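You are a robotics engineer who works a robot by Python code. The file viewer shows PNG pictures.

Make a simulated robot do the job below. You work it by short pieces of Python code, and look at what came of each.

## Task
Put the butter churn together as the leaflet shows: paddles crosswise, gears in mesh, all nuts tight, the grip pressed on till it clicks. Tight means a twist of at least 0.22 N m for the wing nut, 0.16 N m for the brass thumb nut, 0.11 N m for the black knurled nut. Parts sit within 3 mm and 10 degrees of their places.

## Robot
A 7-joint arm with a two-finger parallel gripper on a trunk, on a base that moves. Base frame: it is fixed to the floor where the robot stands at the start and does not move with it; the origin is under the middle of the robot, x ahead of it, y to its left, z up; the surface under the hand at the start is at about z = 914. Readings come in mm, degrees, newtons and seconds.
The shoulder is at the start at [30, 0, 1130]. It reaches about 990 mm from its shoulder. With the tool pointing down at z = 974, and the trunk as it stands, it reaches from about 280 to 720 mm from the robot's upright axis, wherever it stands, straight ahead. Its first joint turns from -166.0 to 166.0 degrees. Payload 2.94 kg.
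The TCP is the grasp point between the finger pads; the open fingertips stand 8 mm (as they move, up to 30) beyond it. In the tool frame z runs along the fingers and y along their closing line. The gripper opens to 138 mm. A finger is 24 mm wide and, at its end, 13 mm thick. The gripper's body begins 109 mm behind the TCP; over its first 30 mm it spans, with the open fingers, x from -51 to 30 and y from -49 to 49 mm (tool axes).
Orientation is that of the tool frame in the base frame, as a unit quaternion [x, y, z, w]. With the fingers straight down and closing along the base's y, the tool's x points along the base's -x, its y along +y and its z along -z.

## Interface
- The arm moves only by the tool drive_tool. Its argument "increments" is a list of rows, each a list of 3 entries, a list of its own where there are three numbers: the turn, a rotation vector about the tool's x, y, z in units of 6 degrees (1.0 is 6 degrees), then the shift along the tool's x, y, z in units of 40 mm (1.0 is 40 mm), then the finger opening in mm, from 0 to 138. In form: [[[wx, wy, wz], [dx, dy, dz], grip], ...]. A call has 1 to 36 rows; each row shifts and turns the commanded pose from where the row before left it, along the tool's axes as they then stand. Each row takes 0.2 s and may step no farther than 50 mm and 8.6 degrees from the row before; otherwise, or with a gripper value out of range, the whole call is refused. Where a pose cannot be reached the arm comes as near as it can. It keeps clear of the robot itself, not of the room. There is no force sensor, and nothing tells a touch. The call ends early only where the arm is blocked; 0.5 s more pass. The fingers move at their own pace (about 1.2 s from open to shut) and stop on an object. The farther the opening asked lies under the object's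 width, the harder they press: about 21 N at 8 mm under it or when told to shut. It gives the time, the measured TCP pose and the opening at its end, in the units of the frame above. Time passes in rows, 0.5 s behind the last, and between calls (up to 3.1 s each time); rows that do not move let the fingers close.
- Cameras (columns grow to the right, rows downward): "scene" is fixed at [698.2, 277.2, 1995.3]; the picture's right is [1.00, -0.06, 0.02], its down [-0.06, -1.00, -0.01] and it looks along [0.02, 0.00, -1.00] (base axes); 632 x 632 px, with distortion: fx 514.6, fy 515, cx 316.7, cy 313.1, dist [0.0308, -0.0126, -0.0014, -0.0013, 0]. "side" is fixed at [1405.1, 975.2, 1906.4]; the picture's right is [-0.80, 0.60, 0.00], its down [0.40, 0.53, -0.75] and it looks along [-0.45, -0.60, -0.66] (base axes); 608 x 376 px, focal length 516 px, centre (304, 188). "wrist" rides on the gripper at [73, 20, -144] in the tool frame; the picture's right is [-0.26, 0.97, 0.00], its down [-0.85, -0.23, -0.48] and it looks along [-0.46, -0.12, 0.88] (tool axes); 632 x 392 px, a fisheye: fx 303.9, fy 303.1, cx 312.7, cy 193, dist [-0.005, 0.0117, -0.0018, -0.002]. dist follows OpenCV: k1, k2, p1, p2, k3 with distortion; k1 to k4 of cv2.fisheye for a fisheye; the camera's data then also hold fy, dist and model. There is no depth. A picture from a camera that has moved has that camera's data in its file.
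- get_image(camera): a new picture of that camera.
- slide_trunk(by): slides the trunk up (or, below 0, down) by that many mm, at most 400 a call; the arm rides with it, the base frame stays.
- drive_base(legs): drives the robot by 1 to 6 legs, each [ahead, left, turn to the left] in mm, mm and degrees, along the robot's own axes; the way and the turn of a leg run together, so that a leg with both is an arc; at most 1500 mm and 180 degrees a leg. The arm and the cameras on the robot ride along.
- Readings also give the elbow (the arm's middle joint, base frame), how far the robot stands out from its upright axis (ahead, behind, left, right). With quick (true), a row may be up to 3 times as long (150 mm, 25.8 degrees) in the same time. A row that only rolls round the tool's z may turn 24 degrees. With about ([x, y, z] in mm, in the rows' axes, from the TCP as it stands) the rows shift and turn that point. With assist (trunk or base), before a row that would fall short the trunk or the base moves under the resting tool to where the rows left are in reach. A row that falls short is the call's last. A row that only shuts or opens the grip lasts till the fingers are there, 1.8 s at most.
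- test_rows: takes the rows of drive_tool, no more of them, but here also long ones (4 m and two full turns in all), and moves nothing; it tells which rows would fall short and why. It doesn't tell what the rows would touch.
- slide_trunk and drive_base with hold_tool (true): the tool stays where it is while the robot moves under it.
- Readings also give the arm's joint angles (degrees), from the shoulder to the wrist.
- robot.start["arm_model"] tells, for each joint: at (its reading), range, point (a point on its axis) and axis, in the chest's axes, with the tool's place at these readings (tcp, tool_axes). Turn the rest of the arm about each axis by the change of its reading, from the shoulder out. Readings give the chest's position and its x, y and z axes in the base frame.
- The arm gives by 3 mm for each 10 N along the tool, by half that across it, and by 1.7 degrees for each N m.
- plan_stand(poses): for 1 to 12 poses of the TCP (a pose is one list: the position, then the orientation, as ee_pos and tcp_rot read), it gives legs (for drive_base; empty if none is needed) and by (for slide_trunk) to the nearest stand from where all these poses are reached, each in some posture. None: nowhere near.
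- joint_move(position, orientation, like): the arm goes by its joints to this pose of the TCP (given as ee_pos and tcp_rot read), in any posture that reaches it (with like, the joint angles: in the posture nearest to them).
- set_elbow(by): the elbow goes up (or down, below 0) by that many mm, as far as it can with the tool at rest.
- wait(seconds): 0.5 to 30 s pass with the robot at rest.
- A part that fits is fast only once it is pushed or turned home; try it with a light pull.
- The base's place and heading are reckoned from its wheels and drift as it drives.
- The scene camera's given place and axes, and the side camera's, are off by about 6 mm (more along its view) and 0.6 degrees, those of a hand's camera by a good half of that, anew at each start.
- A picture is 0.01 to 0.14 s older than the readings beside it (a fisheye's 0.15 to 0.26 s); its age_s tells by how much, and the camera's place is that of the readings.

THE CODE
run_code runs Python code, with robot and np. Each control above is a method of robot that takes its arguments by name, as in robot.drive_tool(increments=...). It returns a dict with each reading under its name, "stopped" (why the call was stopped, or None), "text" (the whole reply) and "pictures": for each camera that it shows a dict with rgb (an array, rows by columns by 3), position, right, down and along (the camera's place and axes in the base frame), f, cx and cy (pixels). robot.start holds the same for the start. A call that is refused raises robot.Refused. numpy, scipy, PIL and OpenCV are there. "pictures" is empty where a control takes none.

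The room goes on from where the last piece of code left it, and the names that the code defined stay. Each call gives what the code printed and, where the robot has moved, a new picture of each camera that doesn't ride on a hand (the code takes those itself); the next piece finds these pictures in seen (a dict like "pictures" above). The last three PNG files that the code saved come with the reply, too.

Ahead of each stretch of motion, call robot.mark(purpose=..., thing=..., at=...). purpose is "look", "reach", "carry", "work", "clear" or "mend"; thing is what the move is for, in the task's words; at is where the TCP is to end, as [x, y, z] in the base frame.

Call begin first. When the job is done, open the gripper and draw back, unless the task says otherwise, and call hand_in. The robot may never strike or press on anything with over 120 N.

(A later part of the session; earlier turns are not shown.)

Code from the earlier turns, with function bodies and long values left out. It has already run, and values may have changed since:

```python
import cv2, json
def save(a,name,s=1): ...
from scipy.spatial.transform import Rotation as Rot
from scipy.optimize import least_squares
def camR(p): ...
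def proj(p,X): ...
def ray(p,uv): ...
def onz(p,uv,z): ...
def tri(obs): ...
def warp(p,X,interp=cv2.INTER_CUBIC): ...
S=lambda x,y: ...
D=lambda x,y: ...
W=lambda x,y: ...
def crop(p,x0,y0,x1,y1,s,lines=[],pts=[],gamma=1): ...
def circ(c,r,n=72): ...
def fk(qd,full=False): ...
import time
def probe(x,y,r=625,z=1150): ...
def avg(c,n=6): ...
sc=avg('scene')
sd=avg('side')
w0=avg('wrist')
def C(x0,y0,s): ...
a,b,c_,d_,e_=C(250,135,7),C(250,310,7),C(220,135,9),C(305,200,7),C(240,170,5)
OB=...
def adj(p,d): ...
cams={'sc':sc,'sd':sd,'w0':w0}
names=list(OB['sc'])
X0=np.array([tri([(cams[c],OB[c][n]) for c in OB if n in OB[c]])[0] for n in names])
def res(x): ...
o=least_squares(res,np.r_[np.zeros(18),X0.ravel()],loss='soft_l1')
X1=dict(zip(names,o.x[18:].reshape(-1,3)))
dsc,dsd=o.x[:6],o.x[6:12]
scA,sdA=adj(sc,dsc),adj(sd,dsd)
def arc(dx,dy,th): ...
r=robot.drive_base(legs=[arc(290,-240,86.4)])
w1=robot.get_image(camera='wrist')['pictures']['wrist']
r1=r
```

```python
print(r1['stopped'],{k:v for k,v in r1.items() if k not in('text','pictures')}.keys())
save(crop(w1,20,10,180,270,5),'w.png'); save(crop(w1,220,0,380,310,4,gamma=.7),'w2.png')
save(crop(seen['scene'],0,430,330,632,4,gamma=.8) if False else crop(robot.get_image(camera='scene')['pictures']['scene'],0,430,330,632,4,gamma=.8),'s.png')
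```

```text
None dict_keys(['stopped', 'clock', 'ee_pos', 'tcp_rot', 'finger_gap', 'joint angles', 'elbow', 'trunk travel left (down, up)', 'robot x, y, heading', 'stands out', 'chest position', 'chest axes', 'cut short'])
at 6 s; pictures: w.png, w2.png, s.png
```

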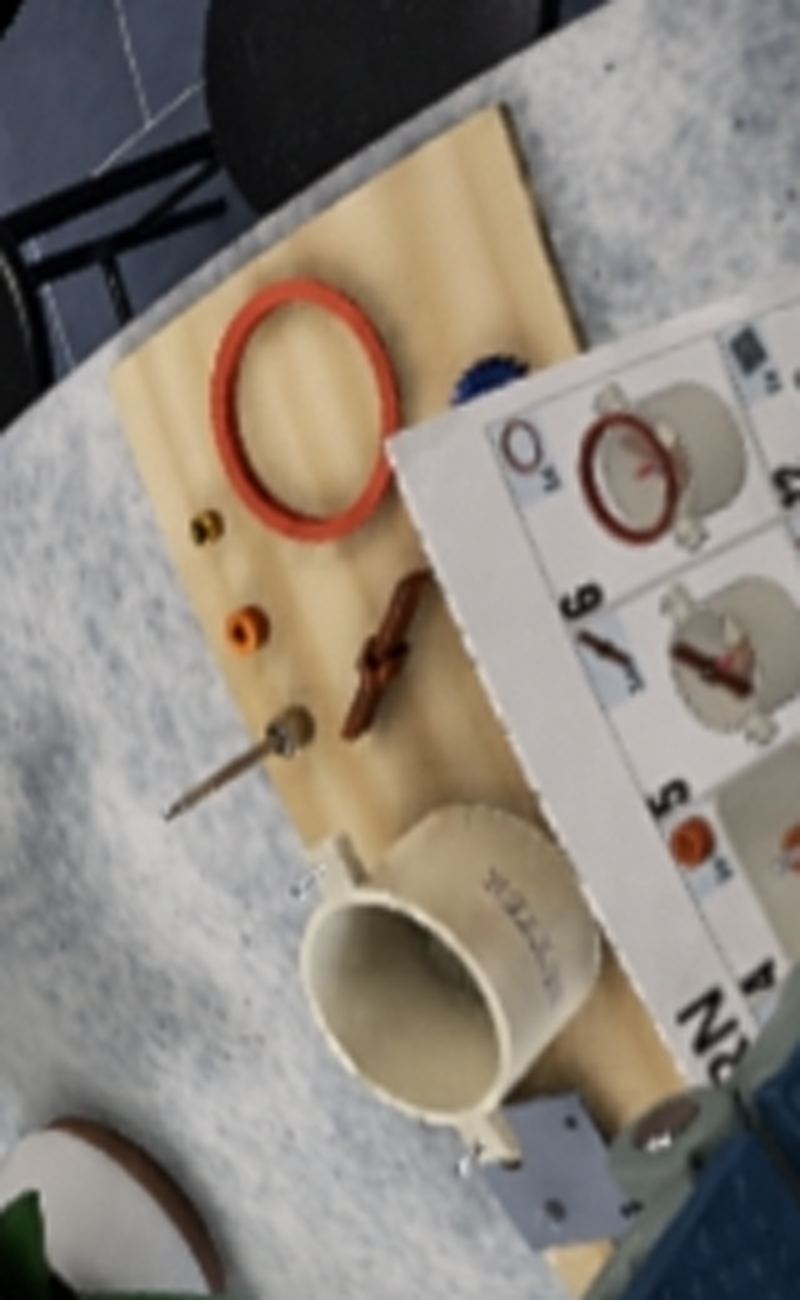

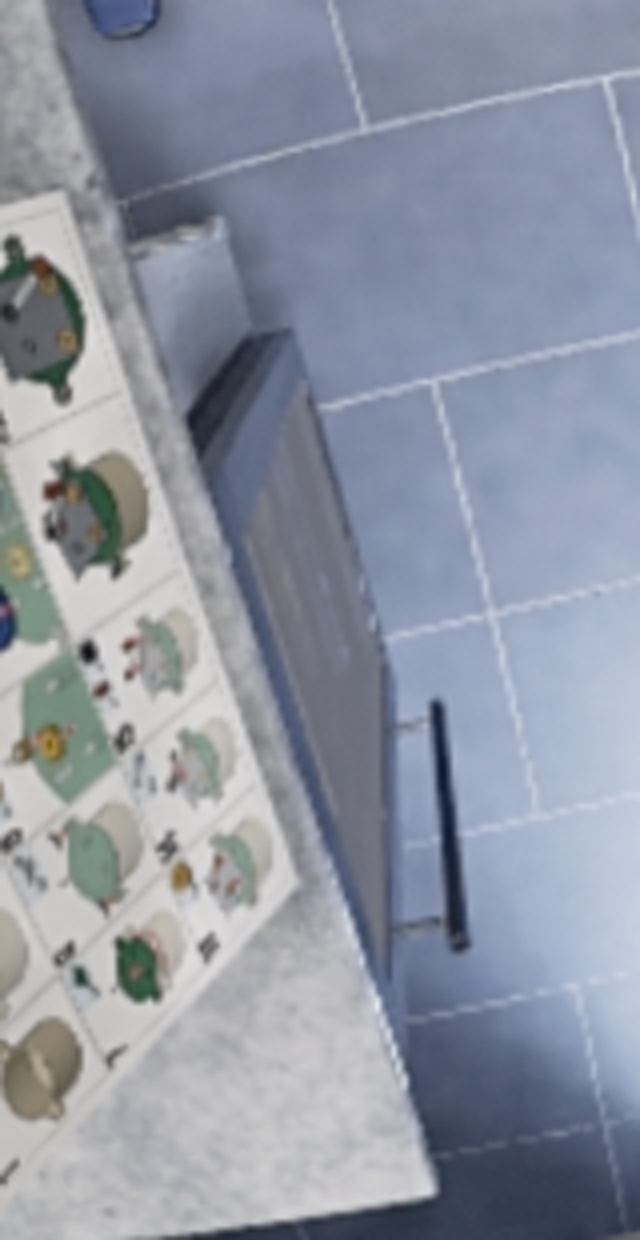

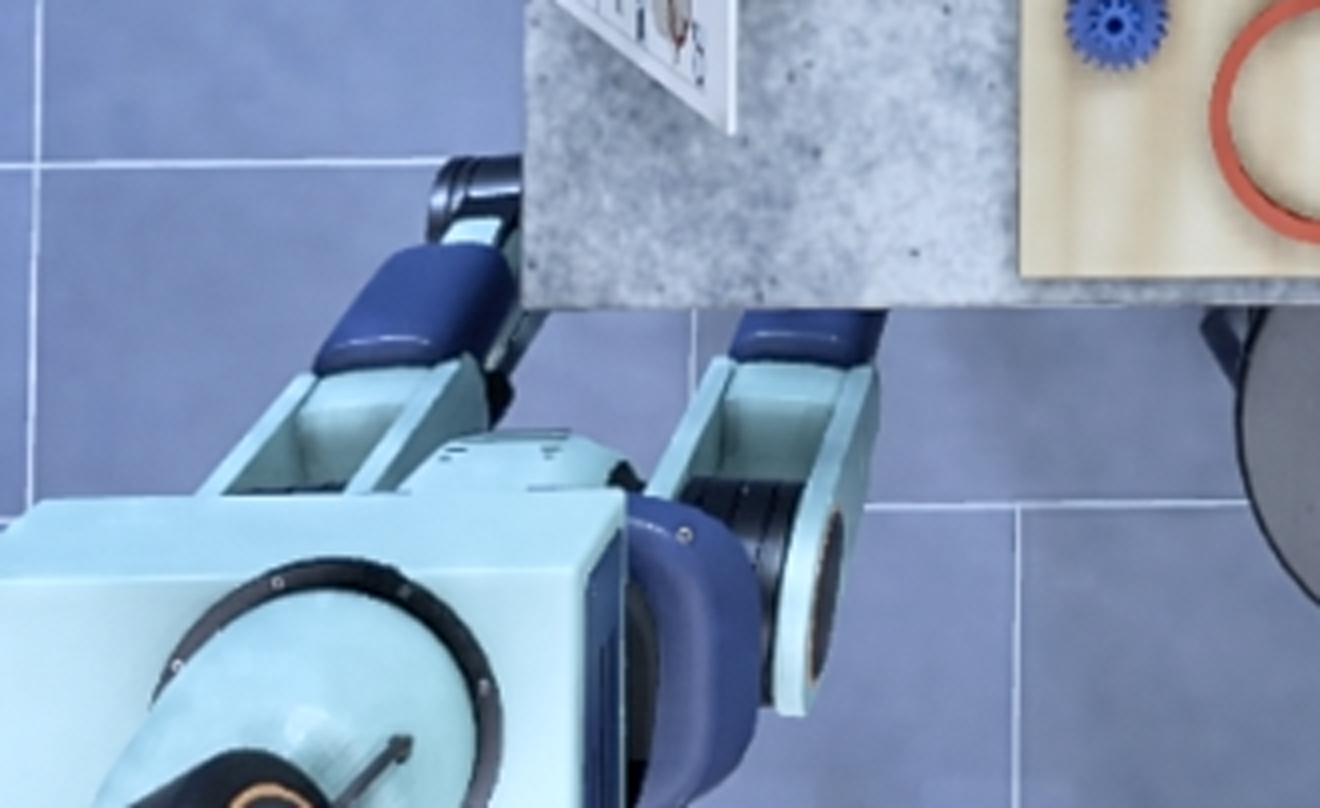

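```python
np.set_printoptions(suppress=True,precision=2,linewidth=170)
f1,f2=C(20,10,5),C(220,0,4)
ob=dict(bFR=f1(500,103),bBR=f1(109,374),bush=f1(203,529),orange=f1(241,633),shaft=f1(167,817),lTR=f1(387,438),plR=f1(571,1121),lBL=f2(298,880),tFL=f2(438,1194),lTL=W(424,617))
def rs(d): return ((proj(adj(w1,d),np.array([X1[n] for n in ob]))-np.array(list(ob.values())))).ravel()
o=least_squares(rs,np.zeros(6)); print(o.x,np.abs(o.fun).max())
w1A=adj(w1,o.x); w0A=adj(w0,np.array([0.06,2.69,0.65,-0.33,0.11,0.09]))
print(w1['position'],w1A['position'])
print('panel foot',onz(w1A,[f2(224,216),f2(132,246)],0),onz(w1A,f2(290,330),100))
print('bar',tri([(w1A,f2(437,702)),(w0A,W(920,20))]),tri([(w1A,f2(459,946)),(w0A,W(1066,8))]))
g=C(0,430,4)
print('chest top front',onz(scA,[g(582,568),g(5,578)],1090),'bottom',onz(scA,[g(625,490),g(40,502)],1000))
print('arm base centre',onz(scA,g(325,728),1092))
```

```text
[ 2.13  8.4   5.79 -0.22  0.11 -0.33] 1.0560989476428517
[ 197.8  112.6 1536.2] [ 199.93  121.   1541.99]
panel foot [[388.87 107.79   0.  ]
 [510.17 101.82   0.  ]] [350.62 264.16 100.  ]
bar (array([318.3 , 702.65, 276.91]), [array([-0. ,  0.4]), array([-0.5, -0.1])]) (array([324.1 , 715.95, 722.21]), [array([ 0.1, -0.4]), array([0.4, 0.2])])
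chest top front [[ 403.09 -142.7  1090.  ]
 [ 161.67 -127.57 1090.  ]] bottom [[ 395.64 -148.76 1000.  ]
 [ 125.93 -133.11 1000.  ]]
arm base centre [ 292.87 -200.41 1092.  ]
at 6 s; pictures: none, as the robot has not moved
```

```python
r=robot.drive_base(legs=[[5,-85,0]]); print(r['text'])
r2=r; w2=avg('wrist')
print(w2['position'])
save(w2['rgb'],'w.png',2)
```

```text
clock: 7.7
ee_pos: [308.7, 185.8, 1391.2]
tcp_rot: [-0.688, 0.726, 0.0, 0.0]
finger_gap: 138.1
joint angles: [-30.6, 4.3, -18.5, 78.7, 1.4, 97.2, 12.3]
elbow: [363.4, -152.4, 1583.4]
trunk travel left (down, up): [-450.0, 3.0]
robot x, y, heading: [382.9, -237.5, 86.9]
stands out: [473.0, 283.0, 283.0, 283.0]
chest position: [378.7, -240.5, 1229.7]
chest axes: [[0.0544, 0.9985, 0.0], [-0.9985, 0.0544, 0.0002], [0.0002, 0.0, 1.0]]
wrist noise 1.0772489985306046
[ 284.3  113.9 1536.2]
at 8 s; pictures: scene, side, w.png
```

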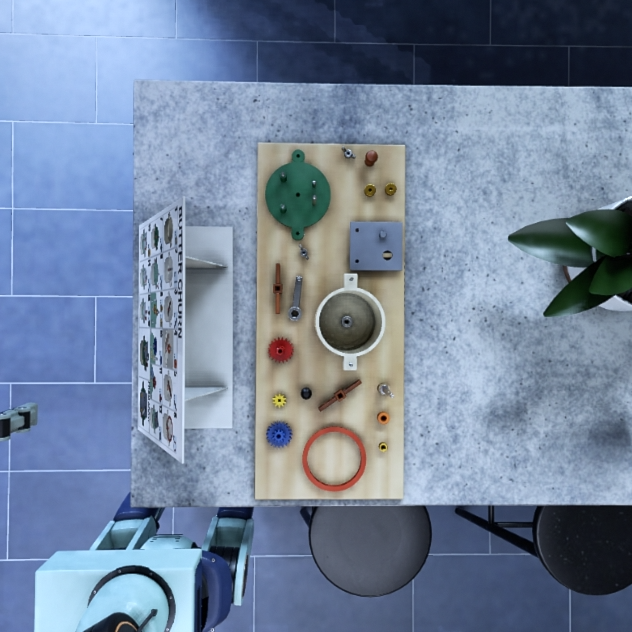

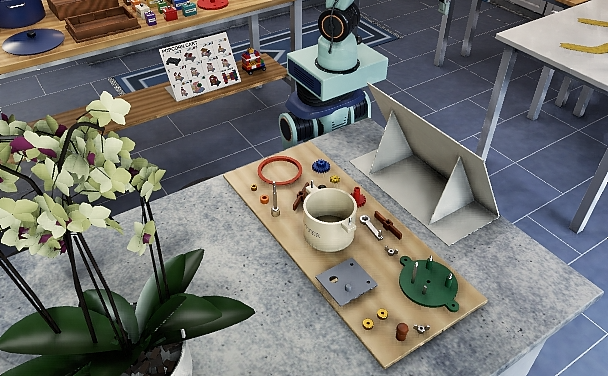

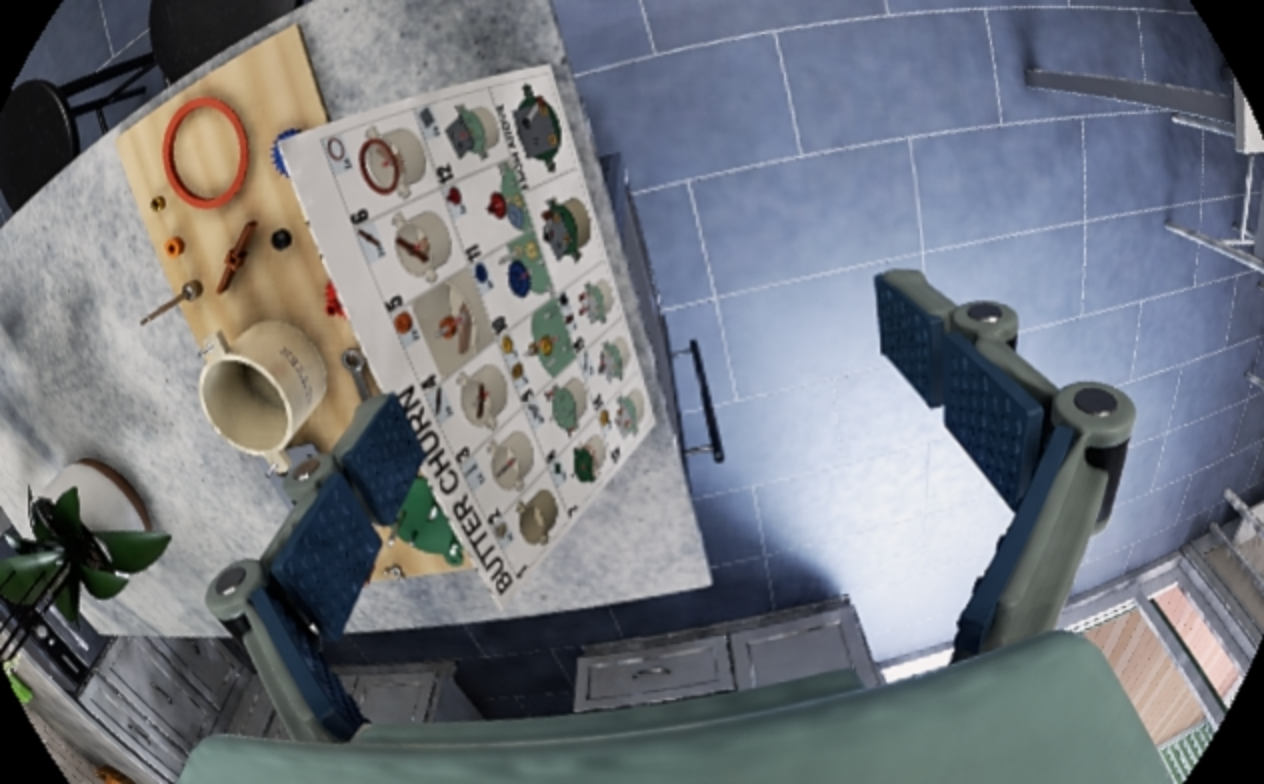

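```python
from scipy.spatial.transform import Slerp
from scipy.ndimage import gaussian_filter1d, map_coordinates
RD=np.diag([-1.,1,-1])
def ori(psi,tau=0,roll=0): return Rot.from_euler('ZYX',[psi,-tau,roll],degrees=True).as_matrix()@RD
def ang(R):
    e=Rot.from_matrix(R@RD).as_euler('ZYX',degrees=True); return np.array([e[0],-e[1],e[2]])
class St: pass
st=St(); st.R=Rot.from_quat(r2['tcp_rot']).as_matrix(); st.p=w2['position']-st.R@np.array([73,20,-144.]); st.g=138.; st.last=r2
LOG=[]; V={}
def torows(poses,p,R):
    rows=[]
    for P_,R_,g in poses:
        rows.append([(np.degrees(Rot.from_matrix(R.T@R_).as_rotvec())/6).tolist(),(R.T@(P_-p)/40).tolist(),float(g)]); p,R=P_,R_
    return rows
def plan(wps,v=44,wv=7.8,blend=.12,ease=True):
    # wps: (pos, R or None, grip or None)
    ps=[st.p];Rs=[st.R];gs=[st.g]
    for w in wps:
        w=list(w)+[None]*(3-len(w))
        ps.append(ps[-1] if w[0] is None else np.array(w[0],float)); Rs.append(Rs[-1] if w[1] is None else w[1]); gs.append(gs[-1] if w[2] is None else w[2])
    ps=np.array(ps); T=[0]
    for i in range(len(wps)):
        vi=wps[i][3] if len(wps[i])>3 else v
        T.append(T[-1]+max(np.linalg.norm(ps[i+1]-ps[i])/vi,np.degrees(Rot.from_matrix(Rs[i].T@Rs[i+1]).magnitude())/wv,1e-3))
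    T=np.array(T); sl=Slerp(T,Rot.from_matrix(Rs))
    n=int(np.ceil(T[-1]+(1 if ease and T[-1]>1.5 else 0)-1e-6)); n=max(n,1)
    wts=np.ones(n)
    if ease and n>2: wts[0]=wts[-1]=.5
    t=np.minimum(np.cumsum(wts)/wts.sum()*T[-1],T[-1])
    out=[]
    for ti in t:
        k=min(np.searchsorted(T,ti-1e-9),len(T)-1); k=max(k,1)
        out.append((np.array([np.interp(ti,T,ps[:,j]) for j in range(3)]),sl(ti).as_matrix(),gs[k]))
    return out
def run(poses,test=True,show=True):
    for i in range(0,len(poses),36):
        ch=poses[i:i+36]; rows=torows(ch,st.p,st.R)
        if test:
            t=robot.test_rows(increments=rows)['text']
            if 'every row is in reach' not in t: raise RuntimeError(t)
        r=robot.drive_tool(increments=rows); st.p,st.R,st.g=ch[-1][0].copy(),ch[-1][1].copy(),ch[-1][2]; st.last=r
        LOG.append((st.p.copy(),st.R.copy(),st.g,{k:v for k,v in r.items() if k!='pictures'}))
        extra=[k for k in r if k not in r2]
        if r['stopped'] or extra: print('!!',r['text'])
        if r['stopped']: raise RuntimeError('stopped')
    if show: status()
    return r
def status():
    r=st.last; Rm=Rot.from_quat(r['tcp_rot']).as_matrix()
    print('t',r['clock'],'cmd',st.p,ang(st.R),'| meas-cmd',np.array(r['ee_pos'])-st.p,np.degrees(Rot.from_matrix(Rm@st.R.T).as_rotvec()),'gap',r['finger_gap'],'q',r['joint angles'],'up',r['trunk travel left (down, up)'][1])
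def go(*wps,**k): return run(plan(list(wps),**k))
def snap(name,n=4):
    ps=[robot.get_image(camera='wrist')['pictures']['wrist'] for i in range(n)]
    p=dict(ps[-1]); p['rgb']=np.mean([a['rgb'].astype(float) for a in ps[1:]],0).round().astype(np.uint8)
    p['cmd']=(st.p.copy(),st.R.copy()); p['read']={k:v for k,v in st.last.items() if k not in('pictures','text')}
    V[name]=p
    print(name,'cam in cmd tool',st.R.T@(p['position']-st.p))
    return p
print(st.p,ang(st.R))
go(([560,130,1310],ori(68),50),([700,110,1190],ori(55),50))
p=snap('a1'); save(p['rgb'],'w.png',2.5)
```

```text
[ 308.19  185.72 1392.2 ] [86.92 -0.    0.  ]
!! clock: 10.6
ee_pos: [701.4, 110.6, 1188.9]
tcp_rot: [-0.462, 0.887, -0.001, 0.0]
finger_gap: 50.0
joint angles: [4.6, 18.1, -45.3, 100.1, 13.6, 67.7, -21.8]
elbow: [423.7, -78.6, 1565.1]
joints allow a turn about the tool's z of: [240.0, -160.0]
trunk travel left (down, up): [-450.0, 3.0]
robot x, y, heading: [383.2, -237.6, 86.9]
stands out: [419.0, 283.0, 283.0, 357.0]
chest position: [378.9, -240.7, 1229.6]
chest axes: [[0.0544, 0.9985, 0.0002], [-0.9985, 0.0544, 0.0], [0.0, -0.0002, 1.0]]
t 10.6 cmd [ 700.  110. 1190.] [55. -0.  0.] | meas-cmd [ 1.4  0.6 -1.1] [-0.1  -0.05  0.03] gap 50.0 q [4.6, 18.1, -45.3, 100.1, 13.6, 67.7, -21.8] up 3.0
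a1 cam in cmd tool [  71.98   18.94 -144.3 ]
at 11 s; pictures: scene, side, w.png
```

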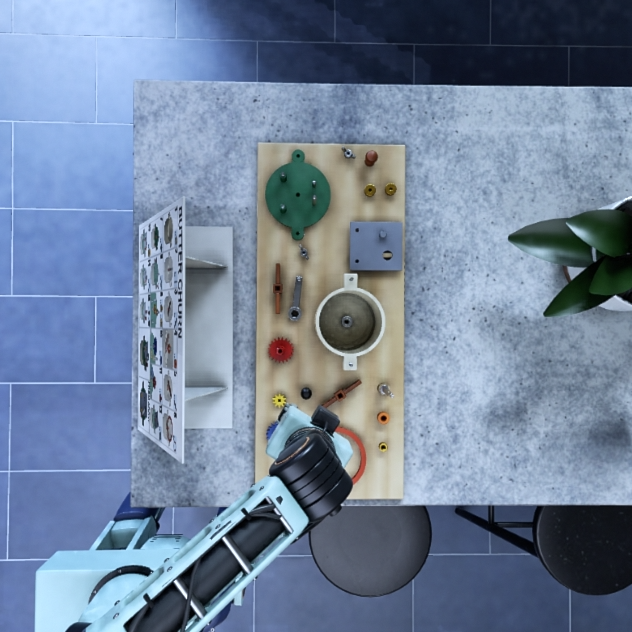

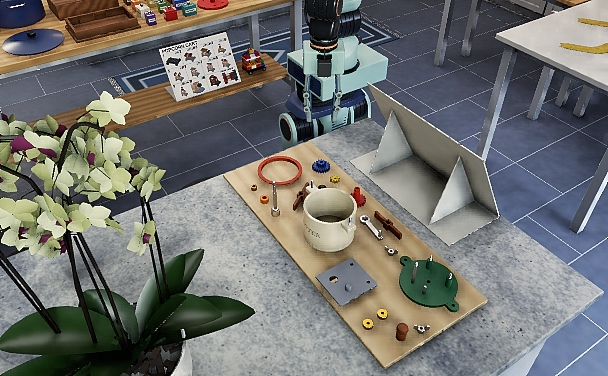

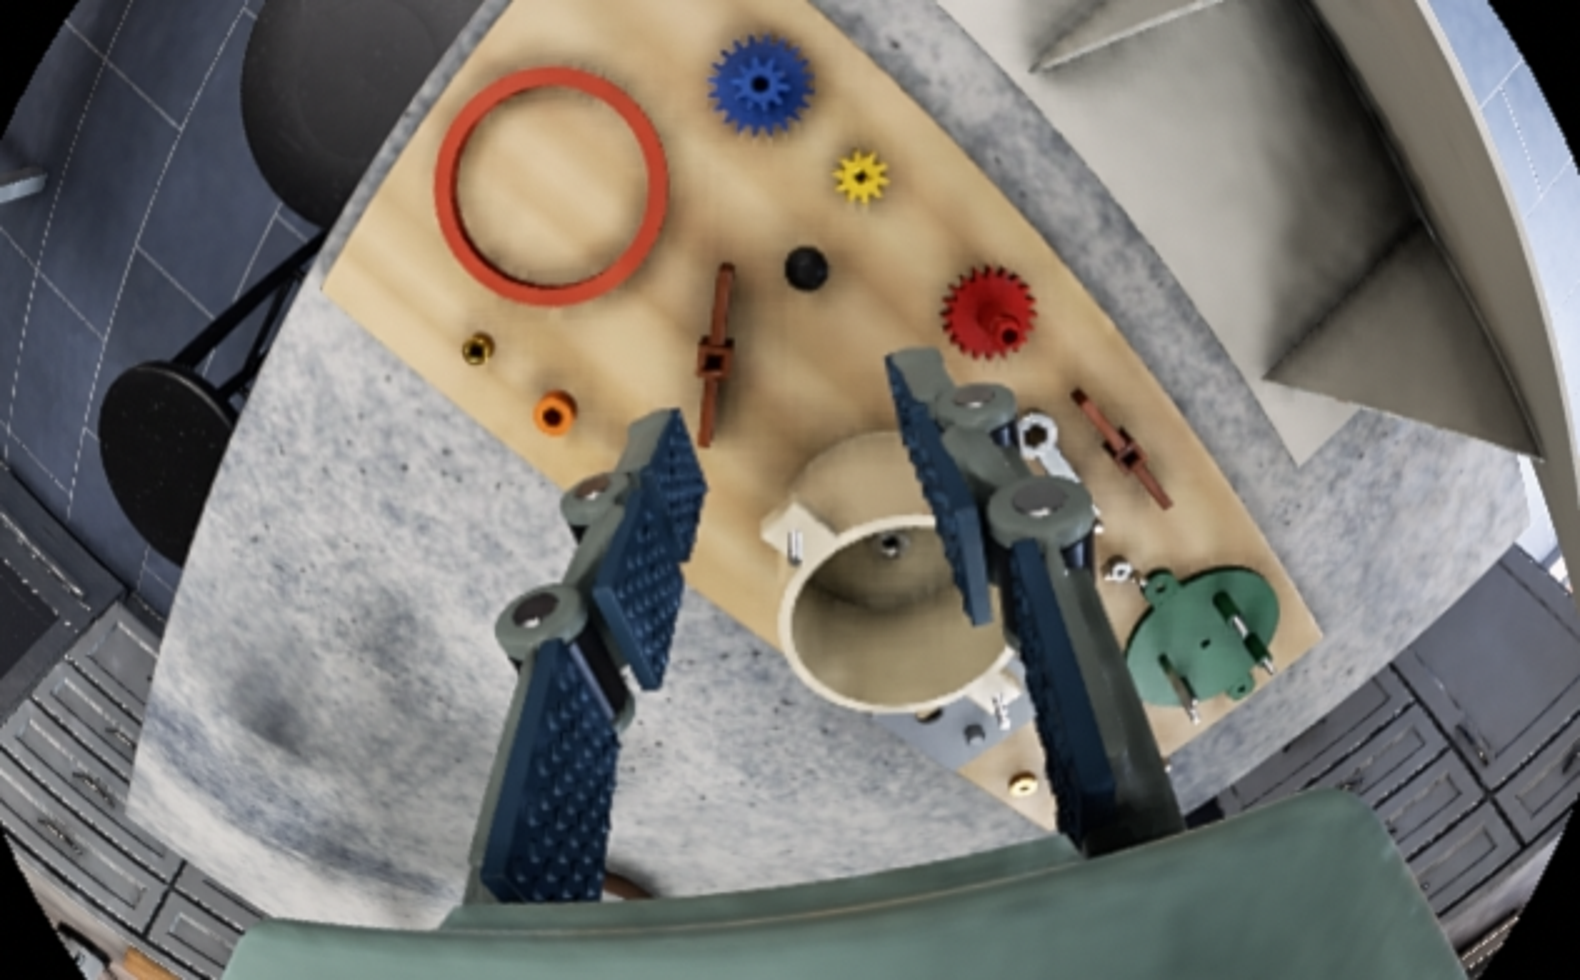

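```python
def grid(a,x0,y0,s,step=10):
    a=a.copy(); h,w=a.shape[:2]
    for x in range(int(np.ceil(x0/step))*step,x0+int(w/s),step):
        X=int((x-x0+.5)*s); cv2.line(a,(X,0),(X,8),(255,255,0),1); cv2.putText(a,str(x),(X-12,20),0,.35,(255,255,0),1)
    for y in range(int(np.ceil(y0/step))*step,y0+int(h/s),step):
        Y=int((y-y0+.5)*s); cv2.line(a,(0,Y),(8,Y),(255,255,0),1); cv2.putText(a,str(y),(10,Y+4),0,.35,(255,255,0),1)
    return a
tc=dict(w0); tc['position']=np.array([73,20,-144.]); Rt=camR(w0)@RD; tc['right'],tc['down'],tc['along']=Rt
print(Rt.round(4).tolist(),(camR(V['a1'])@V['a1']['cmd'][1]).round(4).tolist(),(camR(w2)@Rot.from_quat(r2['tcp_rot']).as_matrix()).round(4).tolist())
save(crop(V['a1'],210,125,440,290,7,gamma=.7),'w.png')
save(np.hstack([crop(w2,130,185,230,330,7,gamma=.7),crop(w2,425,120,525,265,7,gamma=.7)]),'w2.png')
```

```text
[[-0.2619, 0.9651, 0.0002], [-0.849, -0.2303, -0.4755], [-0.4589, -0.1247, 0.8797]] [[-0.2611, 0.9653, 0.0028], [-0.8505, -0.2287, -0.4737], [-0.4566, -0.126, 0.8807]] [[-0.2632, 0.9647, -0.0002], [-0.849, -0.2317, -0.4749], [-0.4582, -0.1248, 0.88]]
at 11 s; pictures: w.png, w2.png
```

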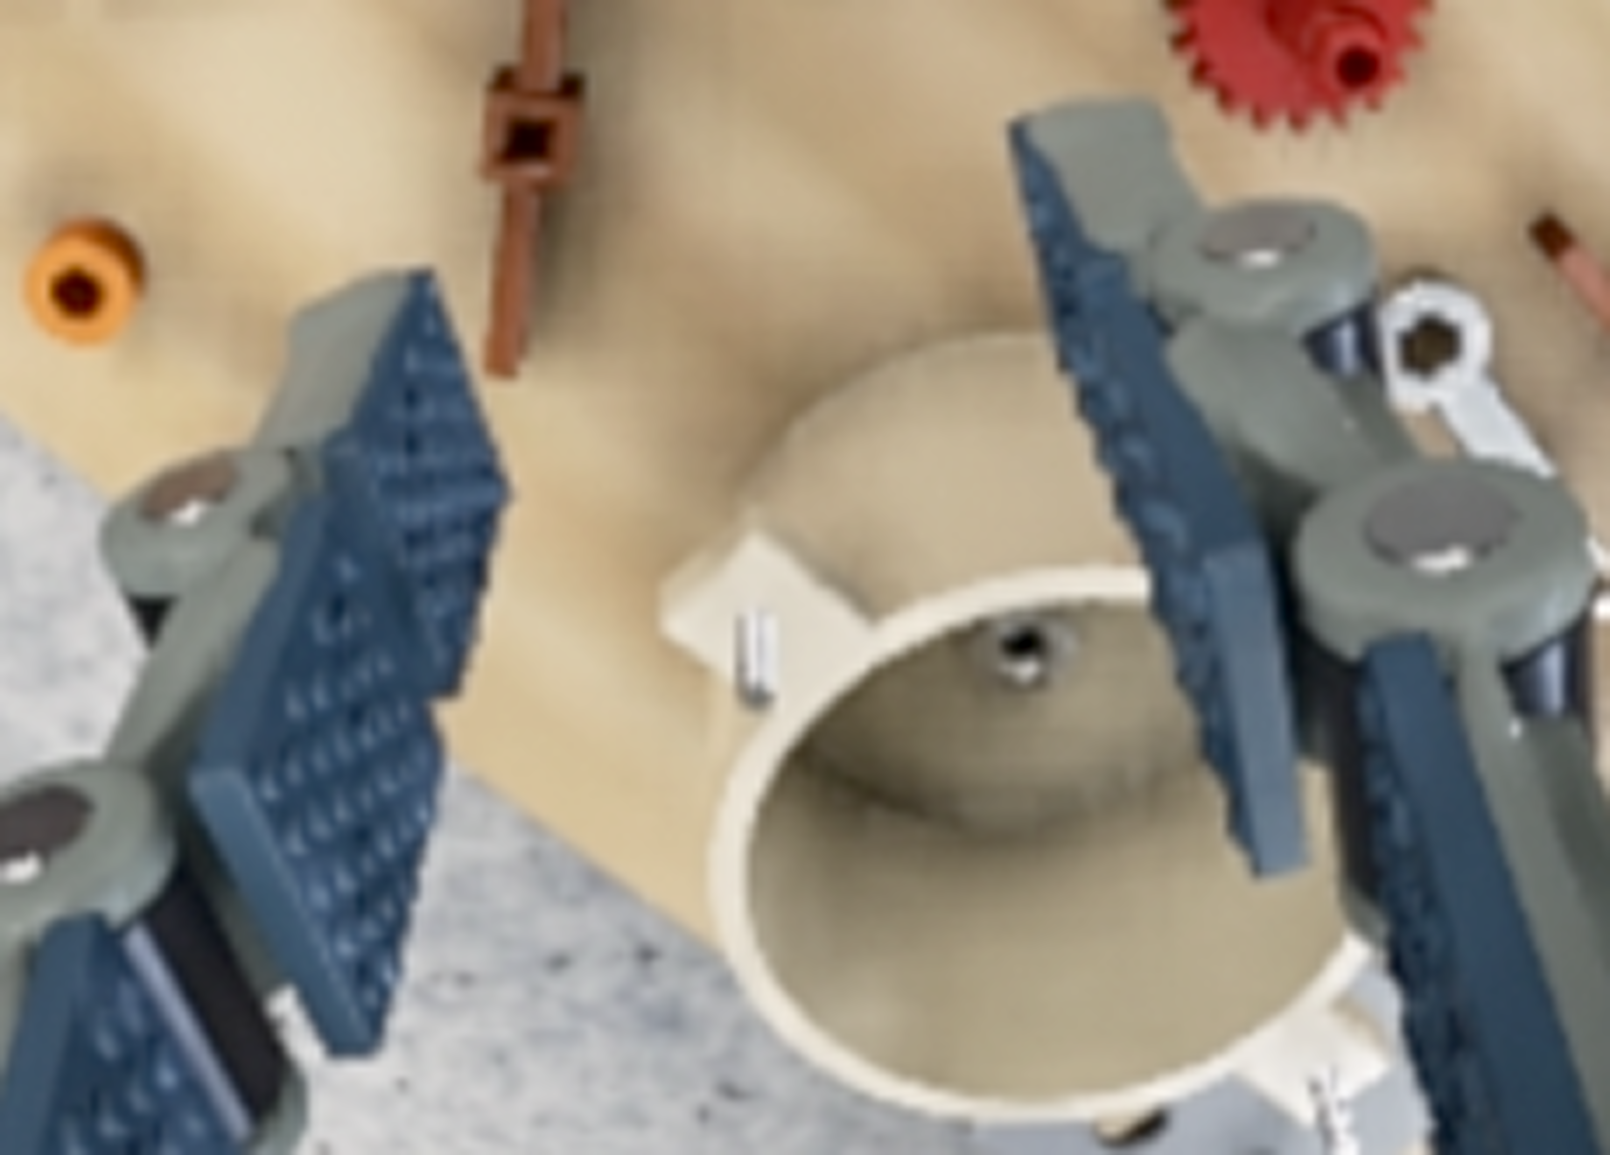

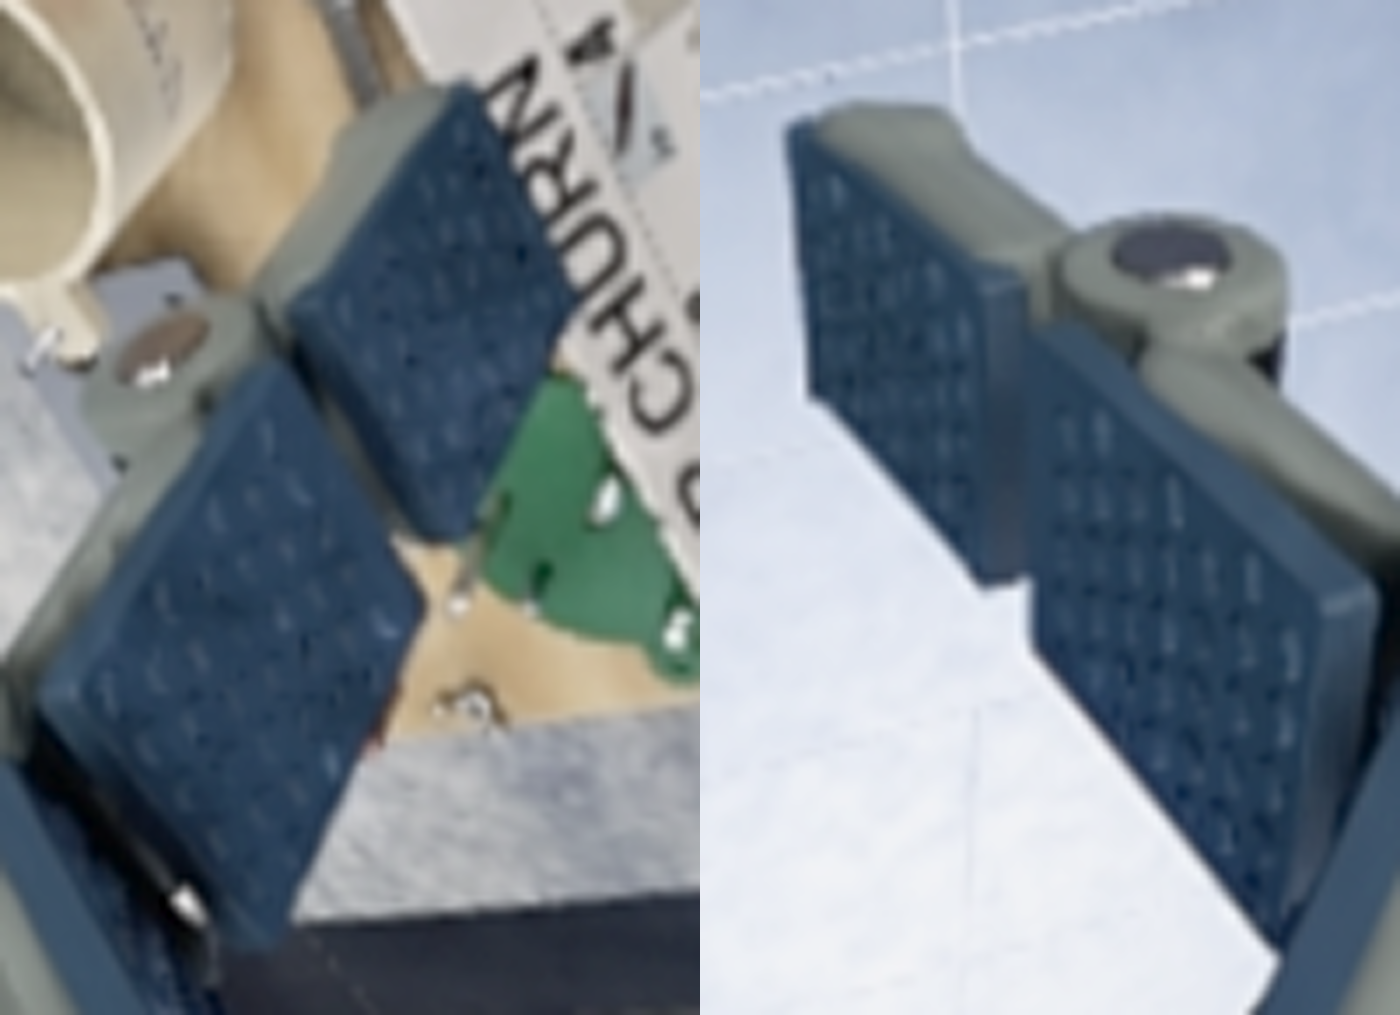

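```python
h1,h2,h3=C(210,125,7),C(130,185,7),C(425,120,7)
FO=[(50,12,-1,h1(432,268)),(50,-12,-1,h1(513,492)),(50,12,1,h1(1006,122)),(138,12,-1,h2(472,80)),(138,-12,-1,h2(580,297)),(138,12,1,h3(85,125)),(138,-12,1,h3(108,395))]
def rf(x):
    p=adj(tc,x[:6]); r=list(x[:3]/2)+list(x[3:6]/.25)
    for g,xx,s,uv in FO: r+=list((proj(p,[xx,s*g/2,8 if g==138 else x[6]])-uv)/.4)
    return np.array(r)
o=least_squares(rf,np.r_[np.zeros(6),25]); print(o.x,o.fun[6:])
k=C(0,0,2.5)
ob=dict(blue=k(760,85),yellow=k(861,177),red=k(1010,335),padA=k(713,362),orange=k(552,417),bush=k(475,351),crank=k(1037,435),padB=k(1128,453),bBR=k(322,291),bFL=k(1323,635),lidC=k(1205,643),wing1=k(1121,572),brass1=k(1024,786),studR=k(795,561))
def rs(d): return ((proj(adj(V['a1'],d),np.array([X1[n] for n in ob]))-np.array(list(ob.values())))).ravel()
o=least_squares(rs,np.zeros(6)); print(o.x,o.fun)
```

```text
[ 0.21 -2.4   5.15  0.21 -0.13 -0.25 28.77] [ 0.04 -1.96  0.85  2.22 -1.02 -0.21 -0.51 -2.36  1.57  2.49 -0.57 -0.86 -0.37  0.86]
[ 9.95  4.66  4.73 -0.83  2.09  0.35] [ 0.93 -0.32 -0.12  0.92 -1.22  0.53 -0.11  0.24 -1.14 -0.12 -0.33 -1.3  -2.19  0.56 -0.93  3.25 -1.95 -1.8  -2.76  2.9  -1.73  2.19 -1.89  1.25 14.18 -6.84  0.13 -1.35]
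at 11 s; pictures: none, as the robot has not moved
```

```python
def rf(x):
    p=adj(tc,x[:6]); r=list(x[:3]/2)+list(x[3:6]/.25)
    for g,xx,s,uv in FO: r+=list((proj(p,[np.sign(xx)*x[7],s*(g/2+x[8]),8 if g==138 else x[6]])-uv)/.4)
    return np.array(r)
o=least_squares(rf,np.r_[np.zeros(6),25,12,0]); print(o.x,o.fun[6:]*.4)
ob['brass2']=ob.pop('brass1')
o=least_squares(rs,np.zeros(6),loss='soft_l1'); print(o.x,o.fun)
```

```text
[ 0.01 -2.03  3.96  0.26  0.1  -0.18 29.6  11.61  0.5 ] [-0.1  -0.3  -0.24  0.01  0.14  0.17  0.06 -0.22  0.25  0.5  -0.12  0.28 -0.05 -0.46]
[-3.26  2.36  0.63 -0.35  0.22 -0.43] [-0.26 -0.5  -0.16  0.3  -0.61  0.46  0.43  0.38  0.27  0.06  0.8  -0.53 -0.82 -0.71  0.69  1.92 -0.72 -0.31 -0.26  0.09  0.29 -0.48 -0.14 -0.83  0.06  0.13  0.39  0.67]
at 11 s; pictures: none, as the robot has not moved
```

```python
r2["joints allow a turn about the tool's z of"]=0
go(([808,92,1092],ori(36),50))
p=snap('a2'); save(p['rgb'],'w.png',2.5); save(crop(p,255,130,375,250,9),'w2.png')
```

```text
t 12.0 cmd [ 808.   92. 1092.] [36. -0.  0.] | meas-cmd [-1.  -1.1  0.6] [ 0.22  0.07 -0.11] gap 50.0 q [21.4, 36.5, -42.9, 93.0, 27.5, 61.4, -21.1] up 3.0
a2 cam in cmd tool [  74.12   19.12 -145.3 ]
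at 12 s; pictures: scene, side, w.png, w2.png
```

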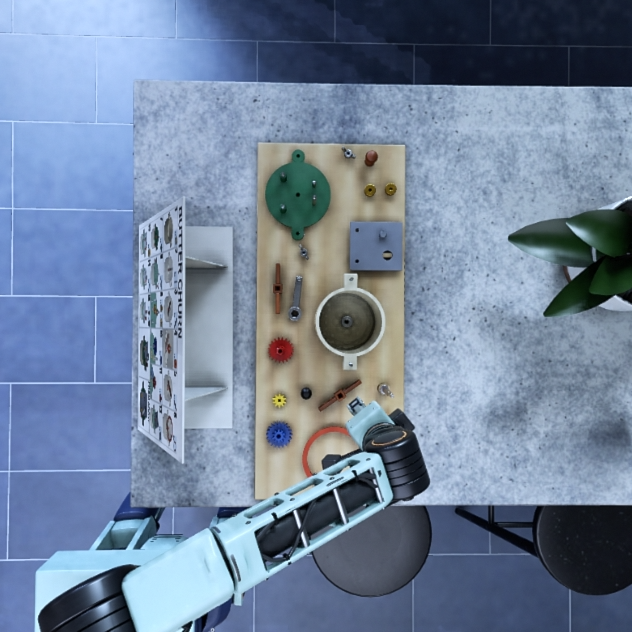

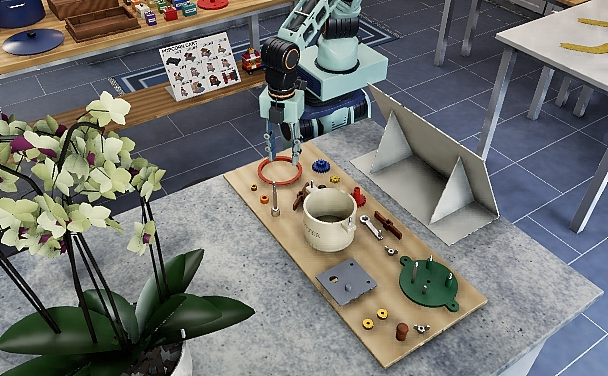

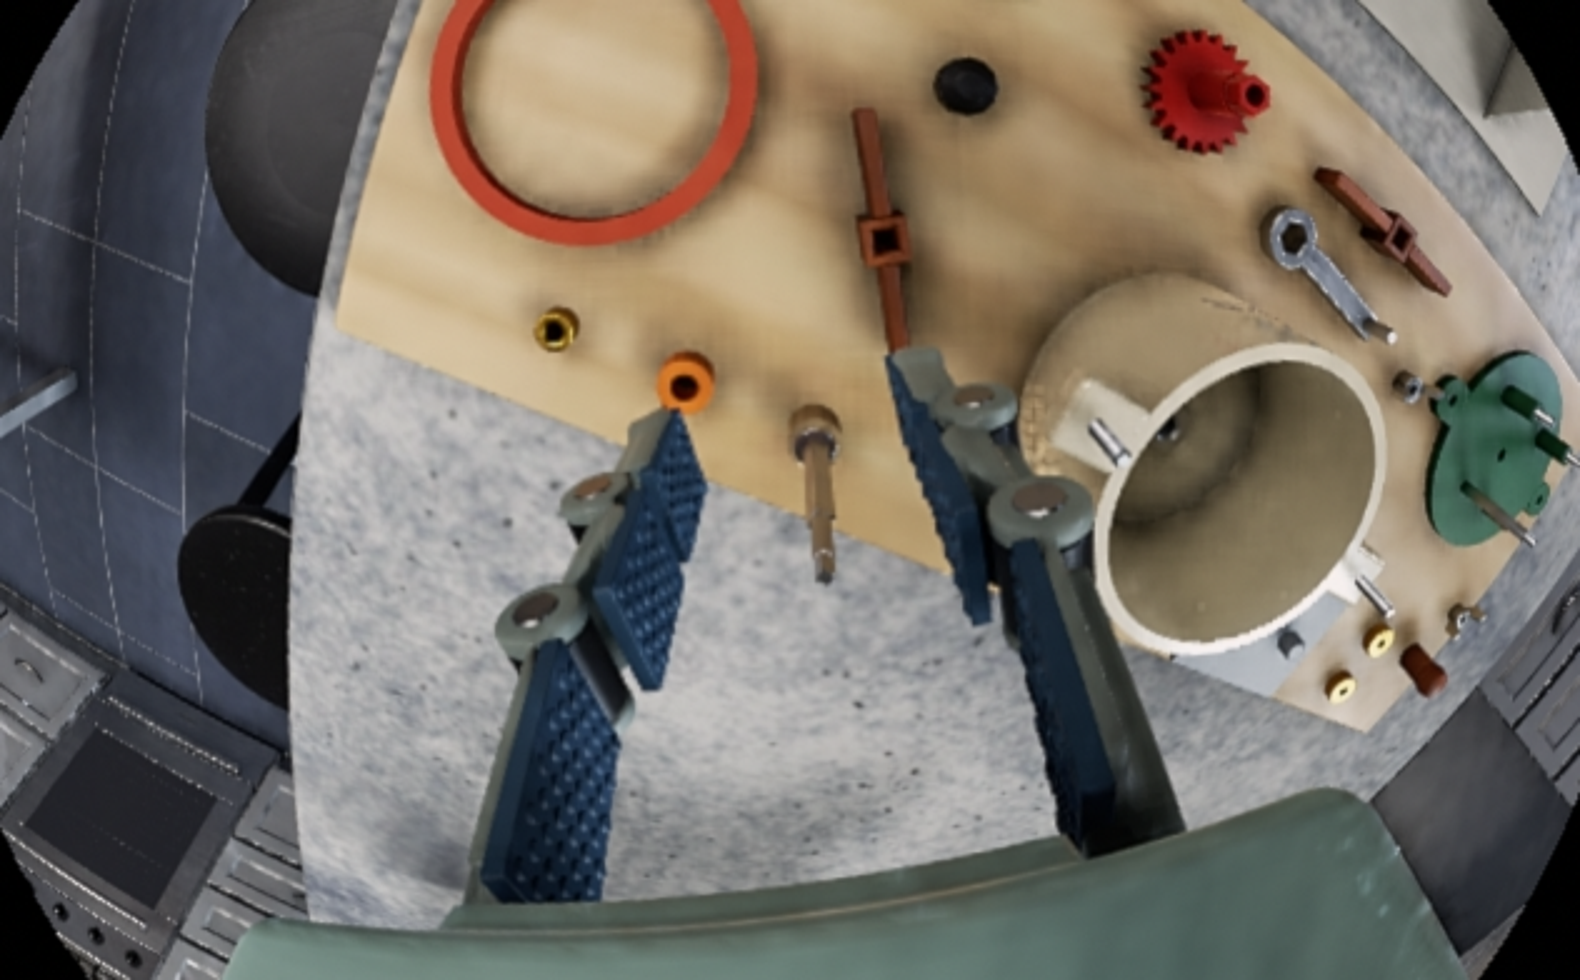

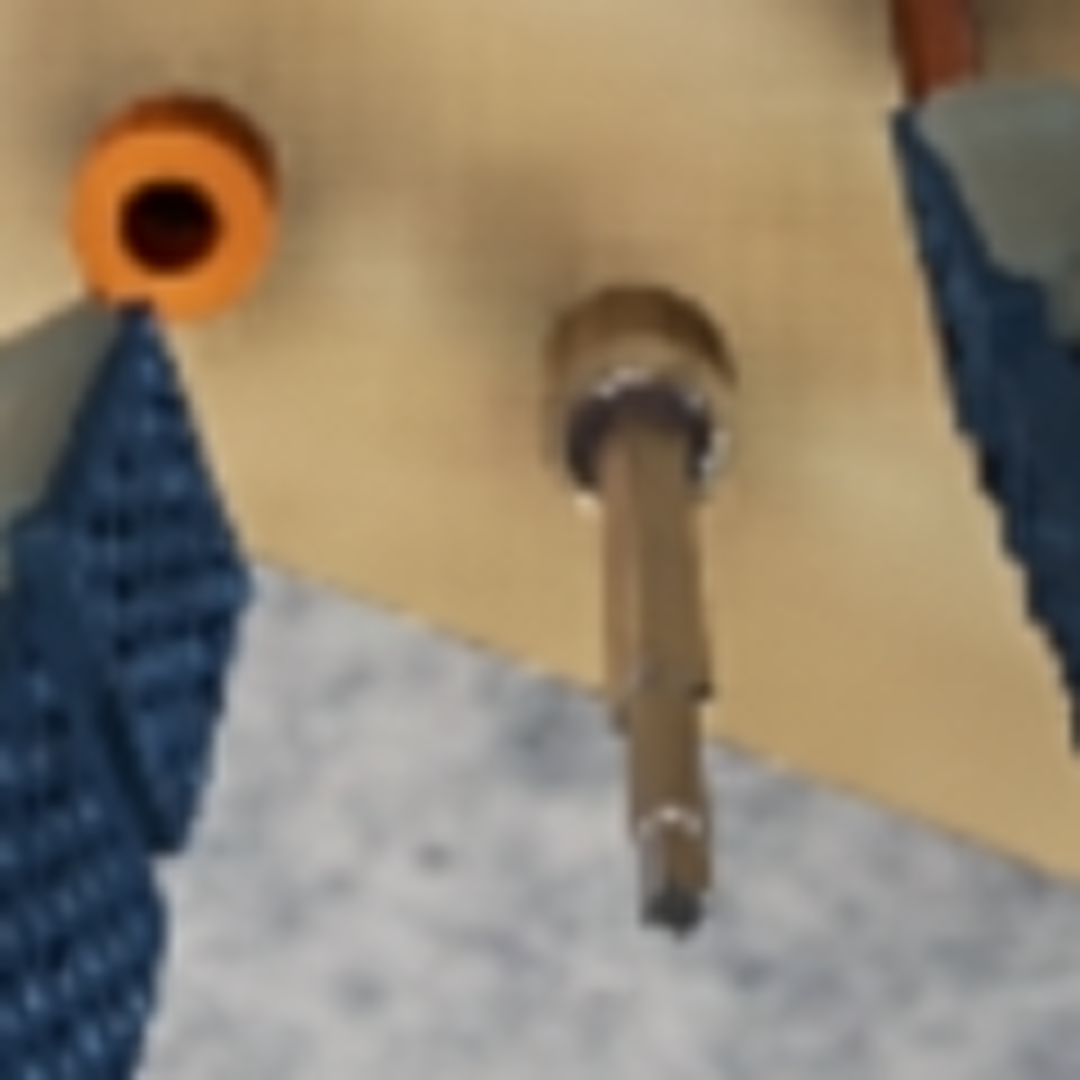

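```python
from scipy.ndimage import gaussian_filter
# views: stand id, given camera
V['w0']=w0;V['w1']=w1;V['w2']=w2;V['sc']=sc;V['sd']=sd
STAND={'w0':'s0','w1':'s1','w2':'A','a1':'A','a2':'A'}
cal=dict(he=np.array([0,-2,4,.3,.0,-.2]),zt=914.,zb=926.,stand={'A':np.zeros(3),'s0':np.array([3,-4,0.]),'s1':np.zeros(3)},d={'sc':dsc+[3,-4,0,0,0,0],'sd':dsd+[3,-4,0,0,0,0]})
RT=np.array([[-0.2619,0.9651,0.0],[-0.849,-0.2303,-0.4755],[-0.4589,-0.1247,0.8797]]); U_,_,Vt_=np.linalg.svd(RT); RT=U_@Vt_
CT=np.array([73,20,-144.]); PIV=np.array([780,260,0.])
def Rz(a): 
    c,s=np.cos(np.radians(a)),np.sin(np.radians(a)); return np.array([[c,-s,0],[s,c,0],[0,0,1.]])
def toolpose(n,c=None):
    c=c or cal; p=V[n]; d=c['d'].get(n,np.zeros(6))
    R=camR(p).T@RT; t=p['position']-R@CT
    R=Rot.from_rotvec(np.radians(d[3:])).as_matrix()@R; t=t+d[:3]
    s=c['stand'][STAND[n]]; Q=Rz(s[2]); return Q@(t-PIV)+PIV+[s[0],s[1],0],Q@R
def cam(n,c=None):
    c=c or cal; p=V[n]
    if n not in STAND: return adj(p,c['d'][n if n in c['d'] else n[:2]])
    t,R=toolpose(n,c); p=dict(p); he=c['he']
    p['position']=t+R@(CT+he[:3]); p['right'],p['down'],p['along']=RT@Rot.from_rotvec(np.radians(he[3:])).as_matrix().T@R.T
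    return p
BOARD=np.array([X1[n][:2]+[3,-4] for n in['bFL','bBL','bBR','bFR']],np.float32)
GX,GY=np.meshgrid(np.arange(380,1200,1.),np.arange(-140,780,1.))
bm=np.zeros(GX.shape,np.uint8); cv2.fillPoly(bm,[np.round(BOARD-[380,-140]).astype(np.int32)],1)
MB=cv2.erode(bm,np.ones((41,41)))>0; MT=(cv2.dilate(bm,np.ones((51,51)))==0)&(GY>-89-(GX-322)*.0645+25)&(GY<798-(GX-377)*.0645-25)&~((GX<590)&(GY>40)&(GY<510))
def ortho(n,z):
    p=cam(n); X=np.stack([GX,GY,0*GX+z],-1); uv=proj(p,X).astype(np.float32)
    a=cv2.remap(p['rgb'],uv[...,0],uv[...,1],cv2.INTER_CUBIC).astype(np.float32)
    J=np.stack([np.gradient(uv,axis=0),np.gradient(uv,axis=1)],-1); 
    A=(J**2).sum((-1,-2)); Dt=np.abs(J[...,0,0]*J[...,1,1]-J[...,0,1]*J[...,1,0]); smin=np.sqrt(np.maximum((A-np.sqrt(np.maximum(A*A-4*Dt*Dt,0)))/2,1e-9))
    ok=(uv[...,0]>4)&(uv[...,0]<p['rgb'].shape[1]-5)&(uv[...,1]>4)&(uv[...,1]<p['rgb'].shape[0]-5)&(a.mean(-1)>60)&(smin>.25)
    g=np.log(a.mean(-1)+10); return dict(g=gaussian_filter(g,1.3)-gaussian_filter(g,6),ok=ok,res=1/smin,p=p,rgb=a)
OC={}
def orth(n,pl):
    if (n,pl) not in OC: OC[n,pl]=ortho(n,cal[pl]); OC[n,pl]['z']=cal[pl]; OC[n,pl].pop('rgb')
    return OC[n,pl]
def match(n1,n2,pl='zt',S_=9,h=17,thr=.8,step=24):
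    A,B=orth(n1,pl),orth(n2,pl); ok=cv2.erode((A['ok']&B['ok']).astype(np.uint8),np.ones((2*h+5,2*h+5)))>0; ok&=(MT if pl=='zt' else MB); out=[]
    for i in range(h+S_,GX.shape[0]-h-S_,step):
        for j in range(h+S_,GX.shape[1]-h-S_,step):
            if not ok[i,j]: continue
            t=A['g'][i-h:i+h+1,j-h:j+h+1]
            if t.std()>.05: continue
            m=cv2.matchTemplate(B['g'][i-h-S_:i+h+S_+1,j-h-S_:j+h+S_+1],t,cv2.TM_CCOEFF_NORMED)
            y,x=np.unravel_index(m.argmax(),m.shape)
            if m[y,x]<thr or not(0<x<2*S_ and 0<y<2*S_): continue
            g=np.array([m[y,x+1]-m[y,x-1],m[y+1,x]-m[y-1,x]])/2; hxy=(m[y+1,x+1]+m[y-1,x-1]-m[y+1,x-1]-m[y-1,x+1])/4
            H=np.array([[m[y,x+1]+m[y,x-1]-2*m[y,x],hxy],[hxy,m[y+1,x]+m[y-1,x]-2*m[y,x]]])
            if np.linalg.eigvalsh(-H).min()<.025: continue
            d=np.array([x-S_,y-S_])-np.linalg.solve(H,g)
            out.append(np.r_[proj(A['p'],[GX[i,j],GY[i,j],A['z']]),proj(B['p'],[GX[i,j]+d[0],GY[i,j]+d[1],B['z']]),.15*np.hypot(A['res'][i,j],B['res'][i,j]),d])
    return np.array(out).reshape(-1,7)
M={}
import itertools
t=time.time()
for n1,n2 in itertools.combinations(['sc','sd','w0','w1','w2','a1','a2'],2):
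    for pl in['zt','zb']:
        m=match(n1,n2,pl,S_=12,thr=.72)
        if len(m)>=4: M[n1,n2,pl]=m; print(n1,n2,pl,len(m),np.median(m[:,5:],0),m[:,5:].std(0))
print(time.time()-t)
```

```text
sc sd zt 211 [-0.57 -0.69] [0.31 0.31]
sc w0 zt 45 [ 1.94 -4.  ] [0.38 2.01]
sc w1 zt 36 [0.87 1.46] [1.23 1.71]
sc w2 zt 32 [ 0.26 -2.83] [1.45 2.21]
sc a1 zt 153 [4.3  5.38] [1.68 2.07]
sc a2 zt 115 [3.63 4.62] [0.38 0.71]
sd w0 zt 13 [ 2.67 -6.8 ] [0.24 0.34]
sd w1 zt 4 [-0.13 -0.52] [0.1  0.25]
sd w2 zt 11 [ 0.58 -2.37] [0.36 0.36]
sd a1 zt 45 [3.11 5.69] [1.2  1.72]
sd a2 zt 29 [3.78 5.12] [0.27 0.78]
w0 w1 zt 32 [-1.16  5.53] [0.93 0.25]
w0 w2 zt 27 [-1.6   4.52] [1.38 0.46]
w0 w2 zb 6 [-1.27  5.29] [2.84 3.14]
w1 w2 zt 27 [ 1.68 -1.  ] [0.32 0.52]
w1 w2 zb 4 [-6.08 -0.29] [2.31 0.98]
a1 a2 zt 66 [-1.53 -1.13] [1.36 1.06]
10.894874334335327
at 12 s; pictures: none, as the robot has not moved
```

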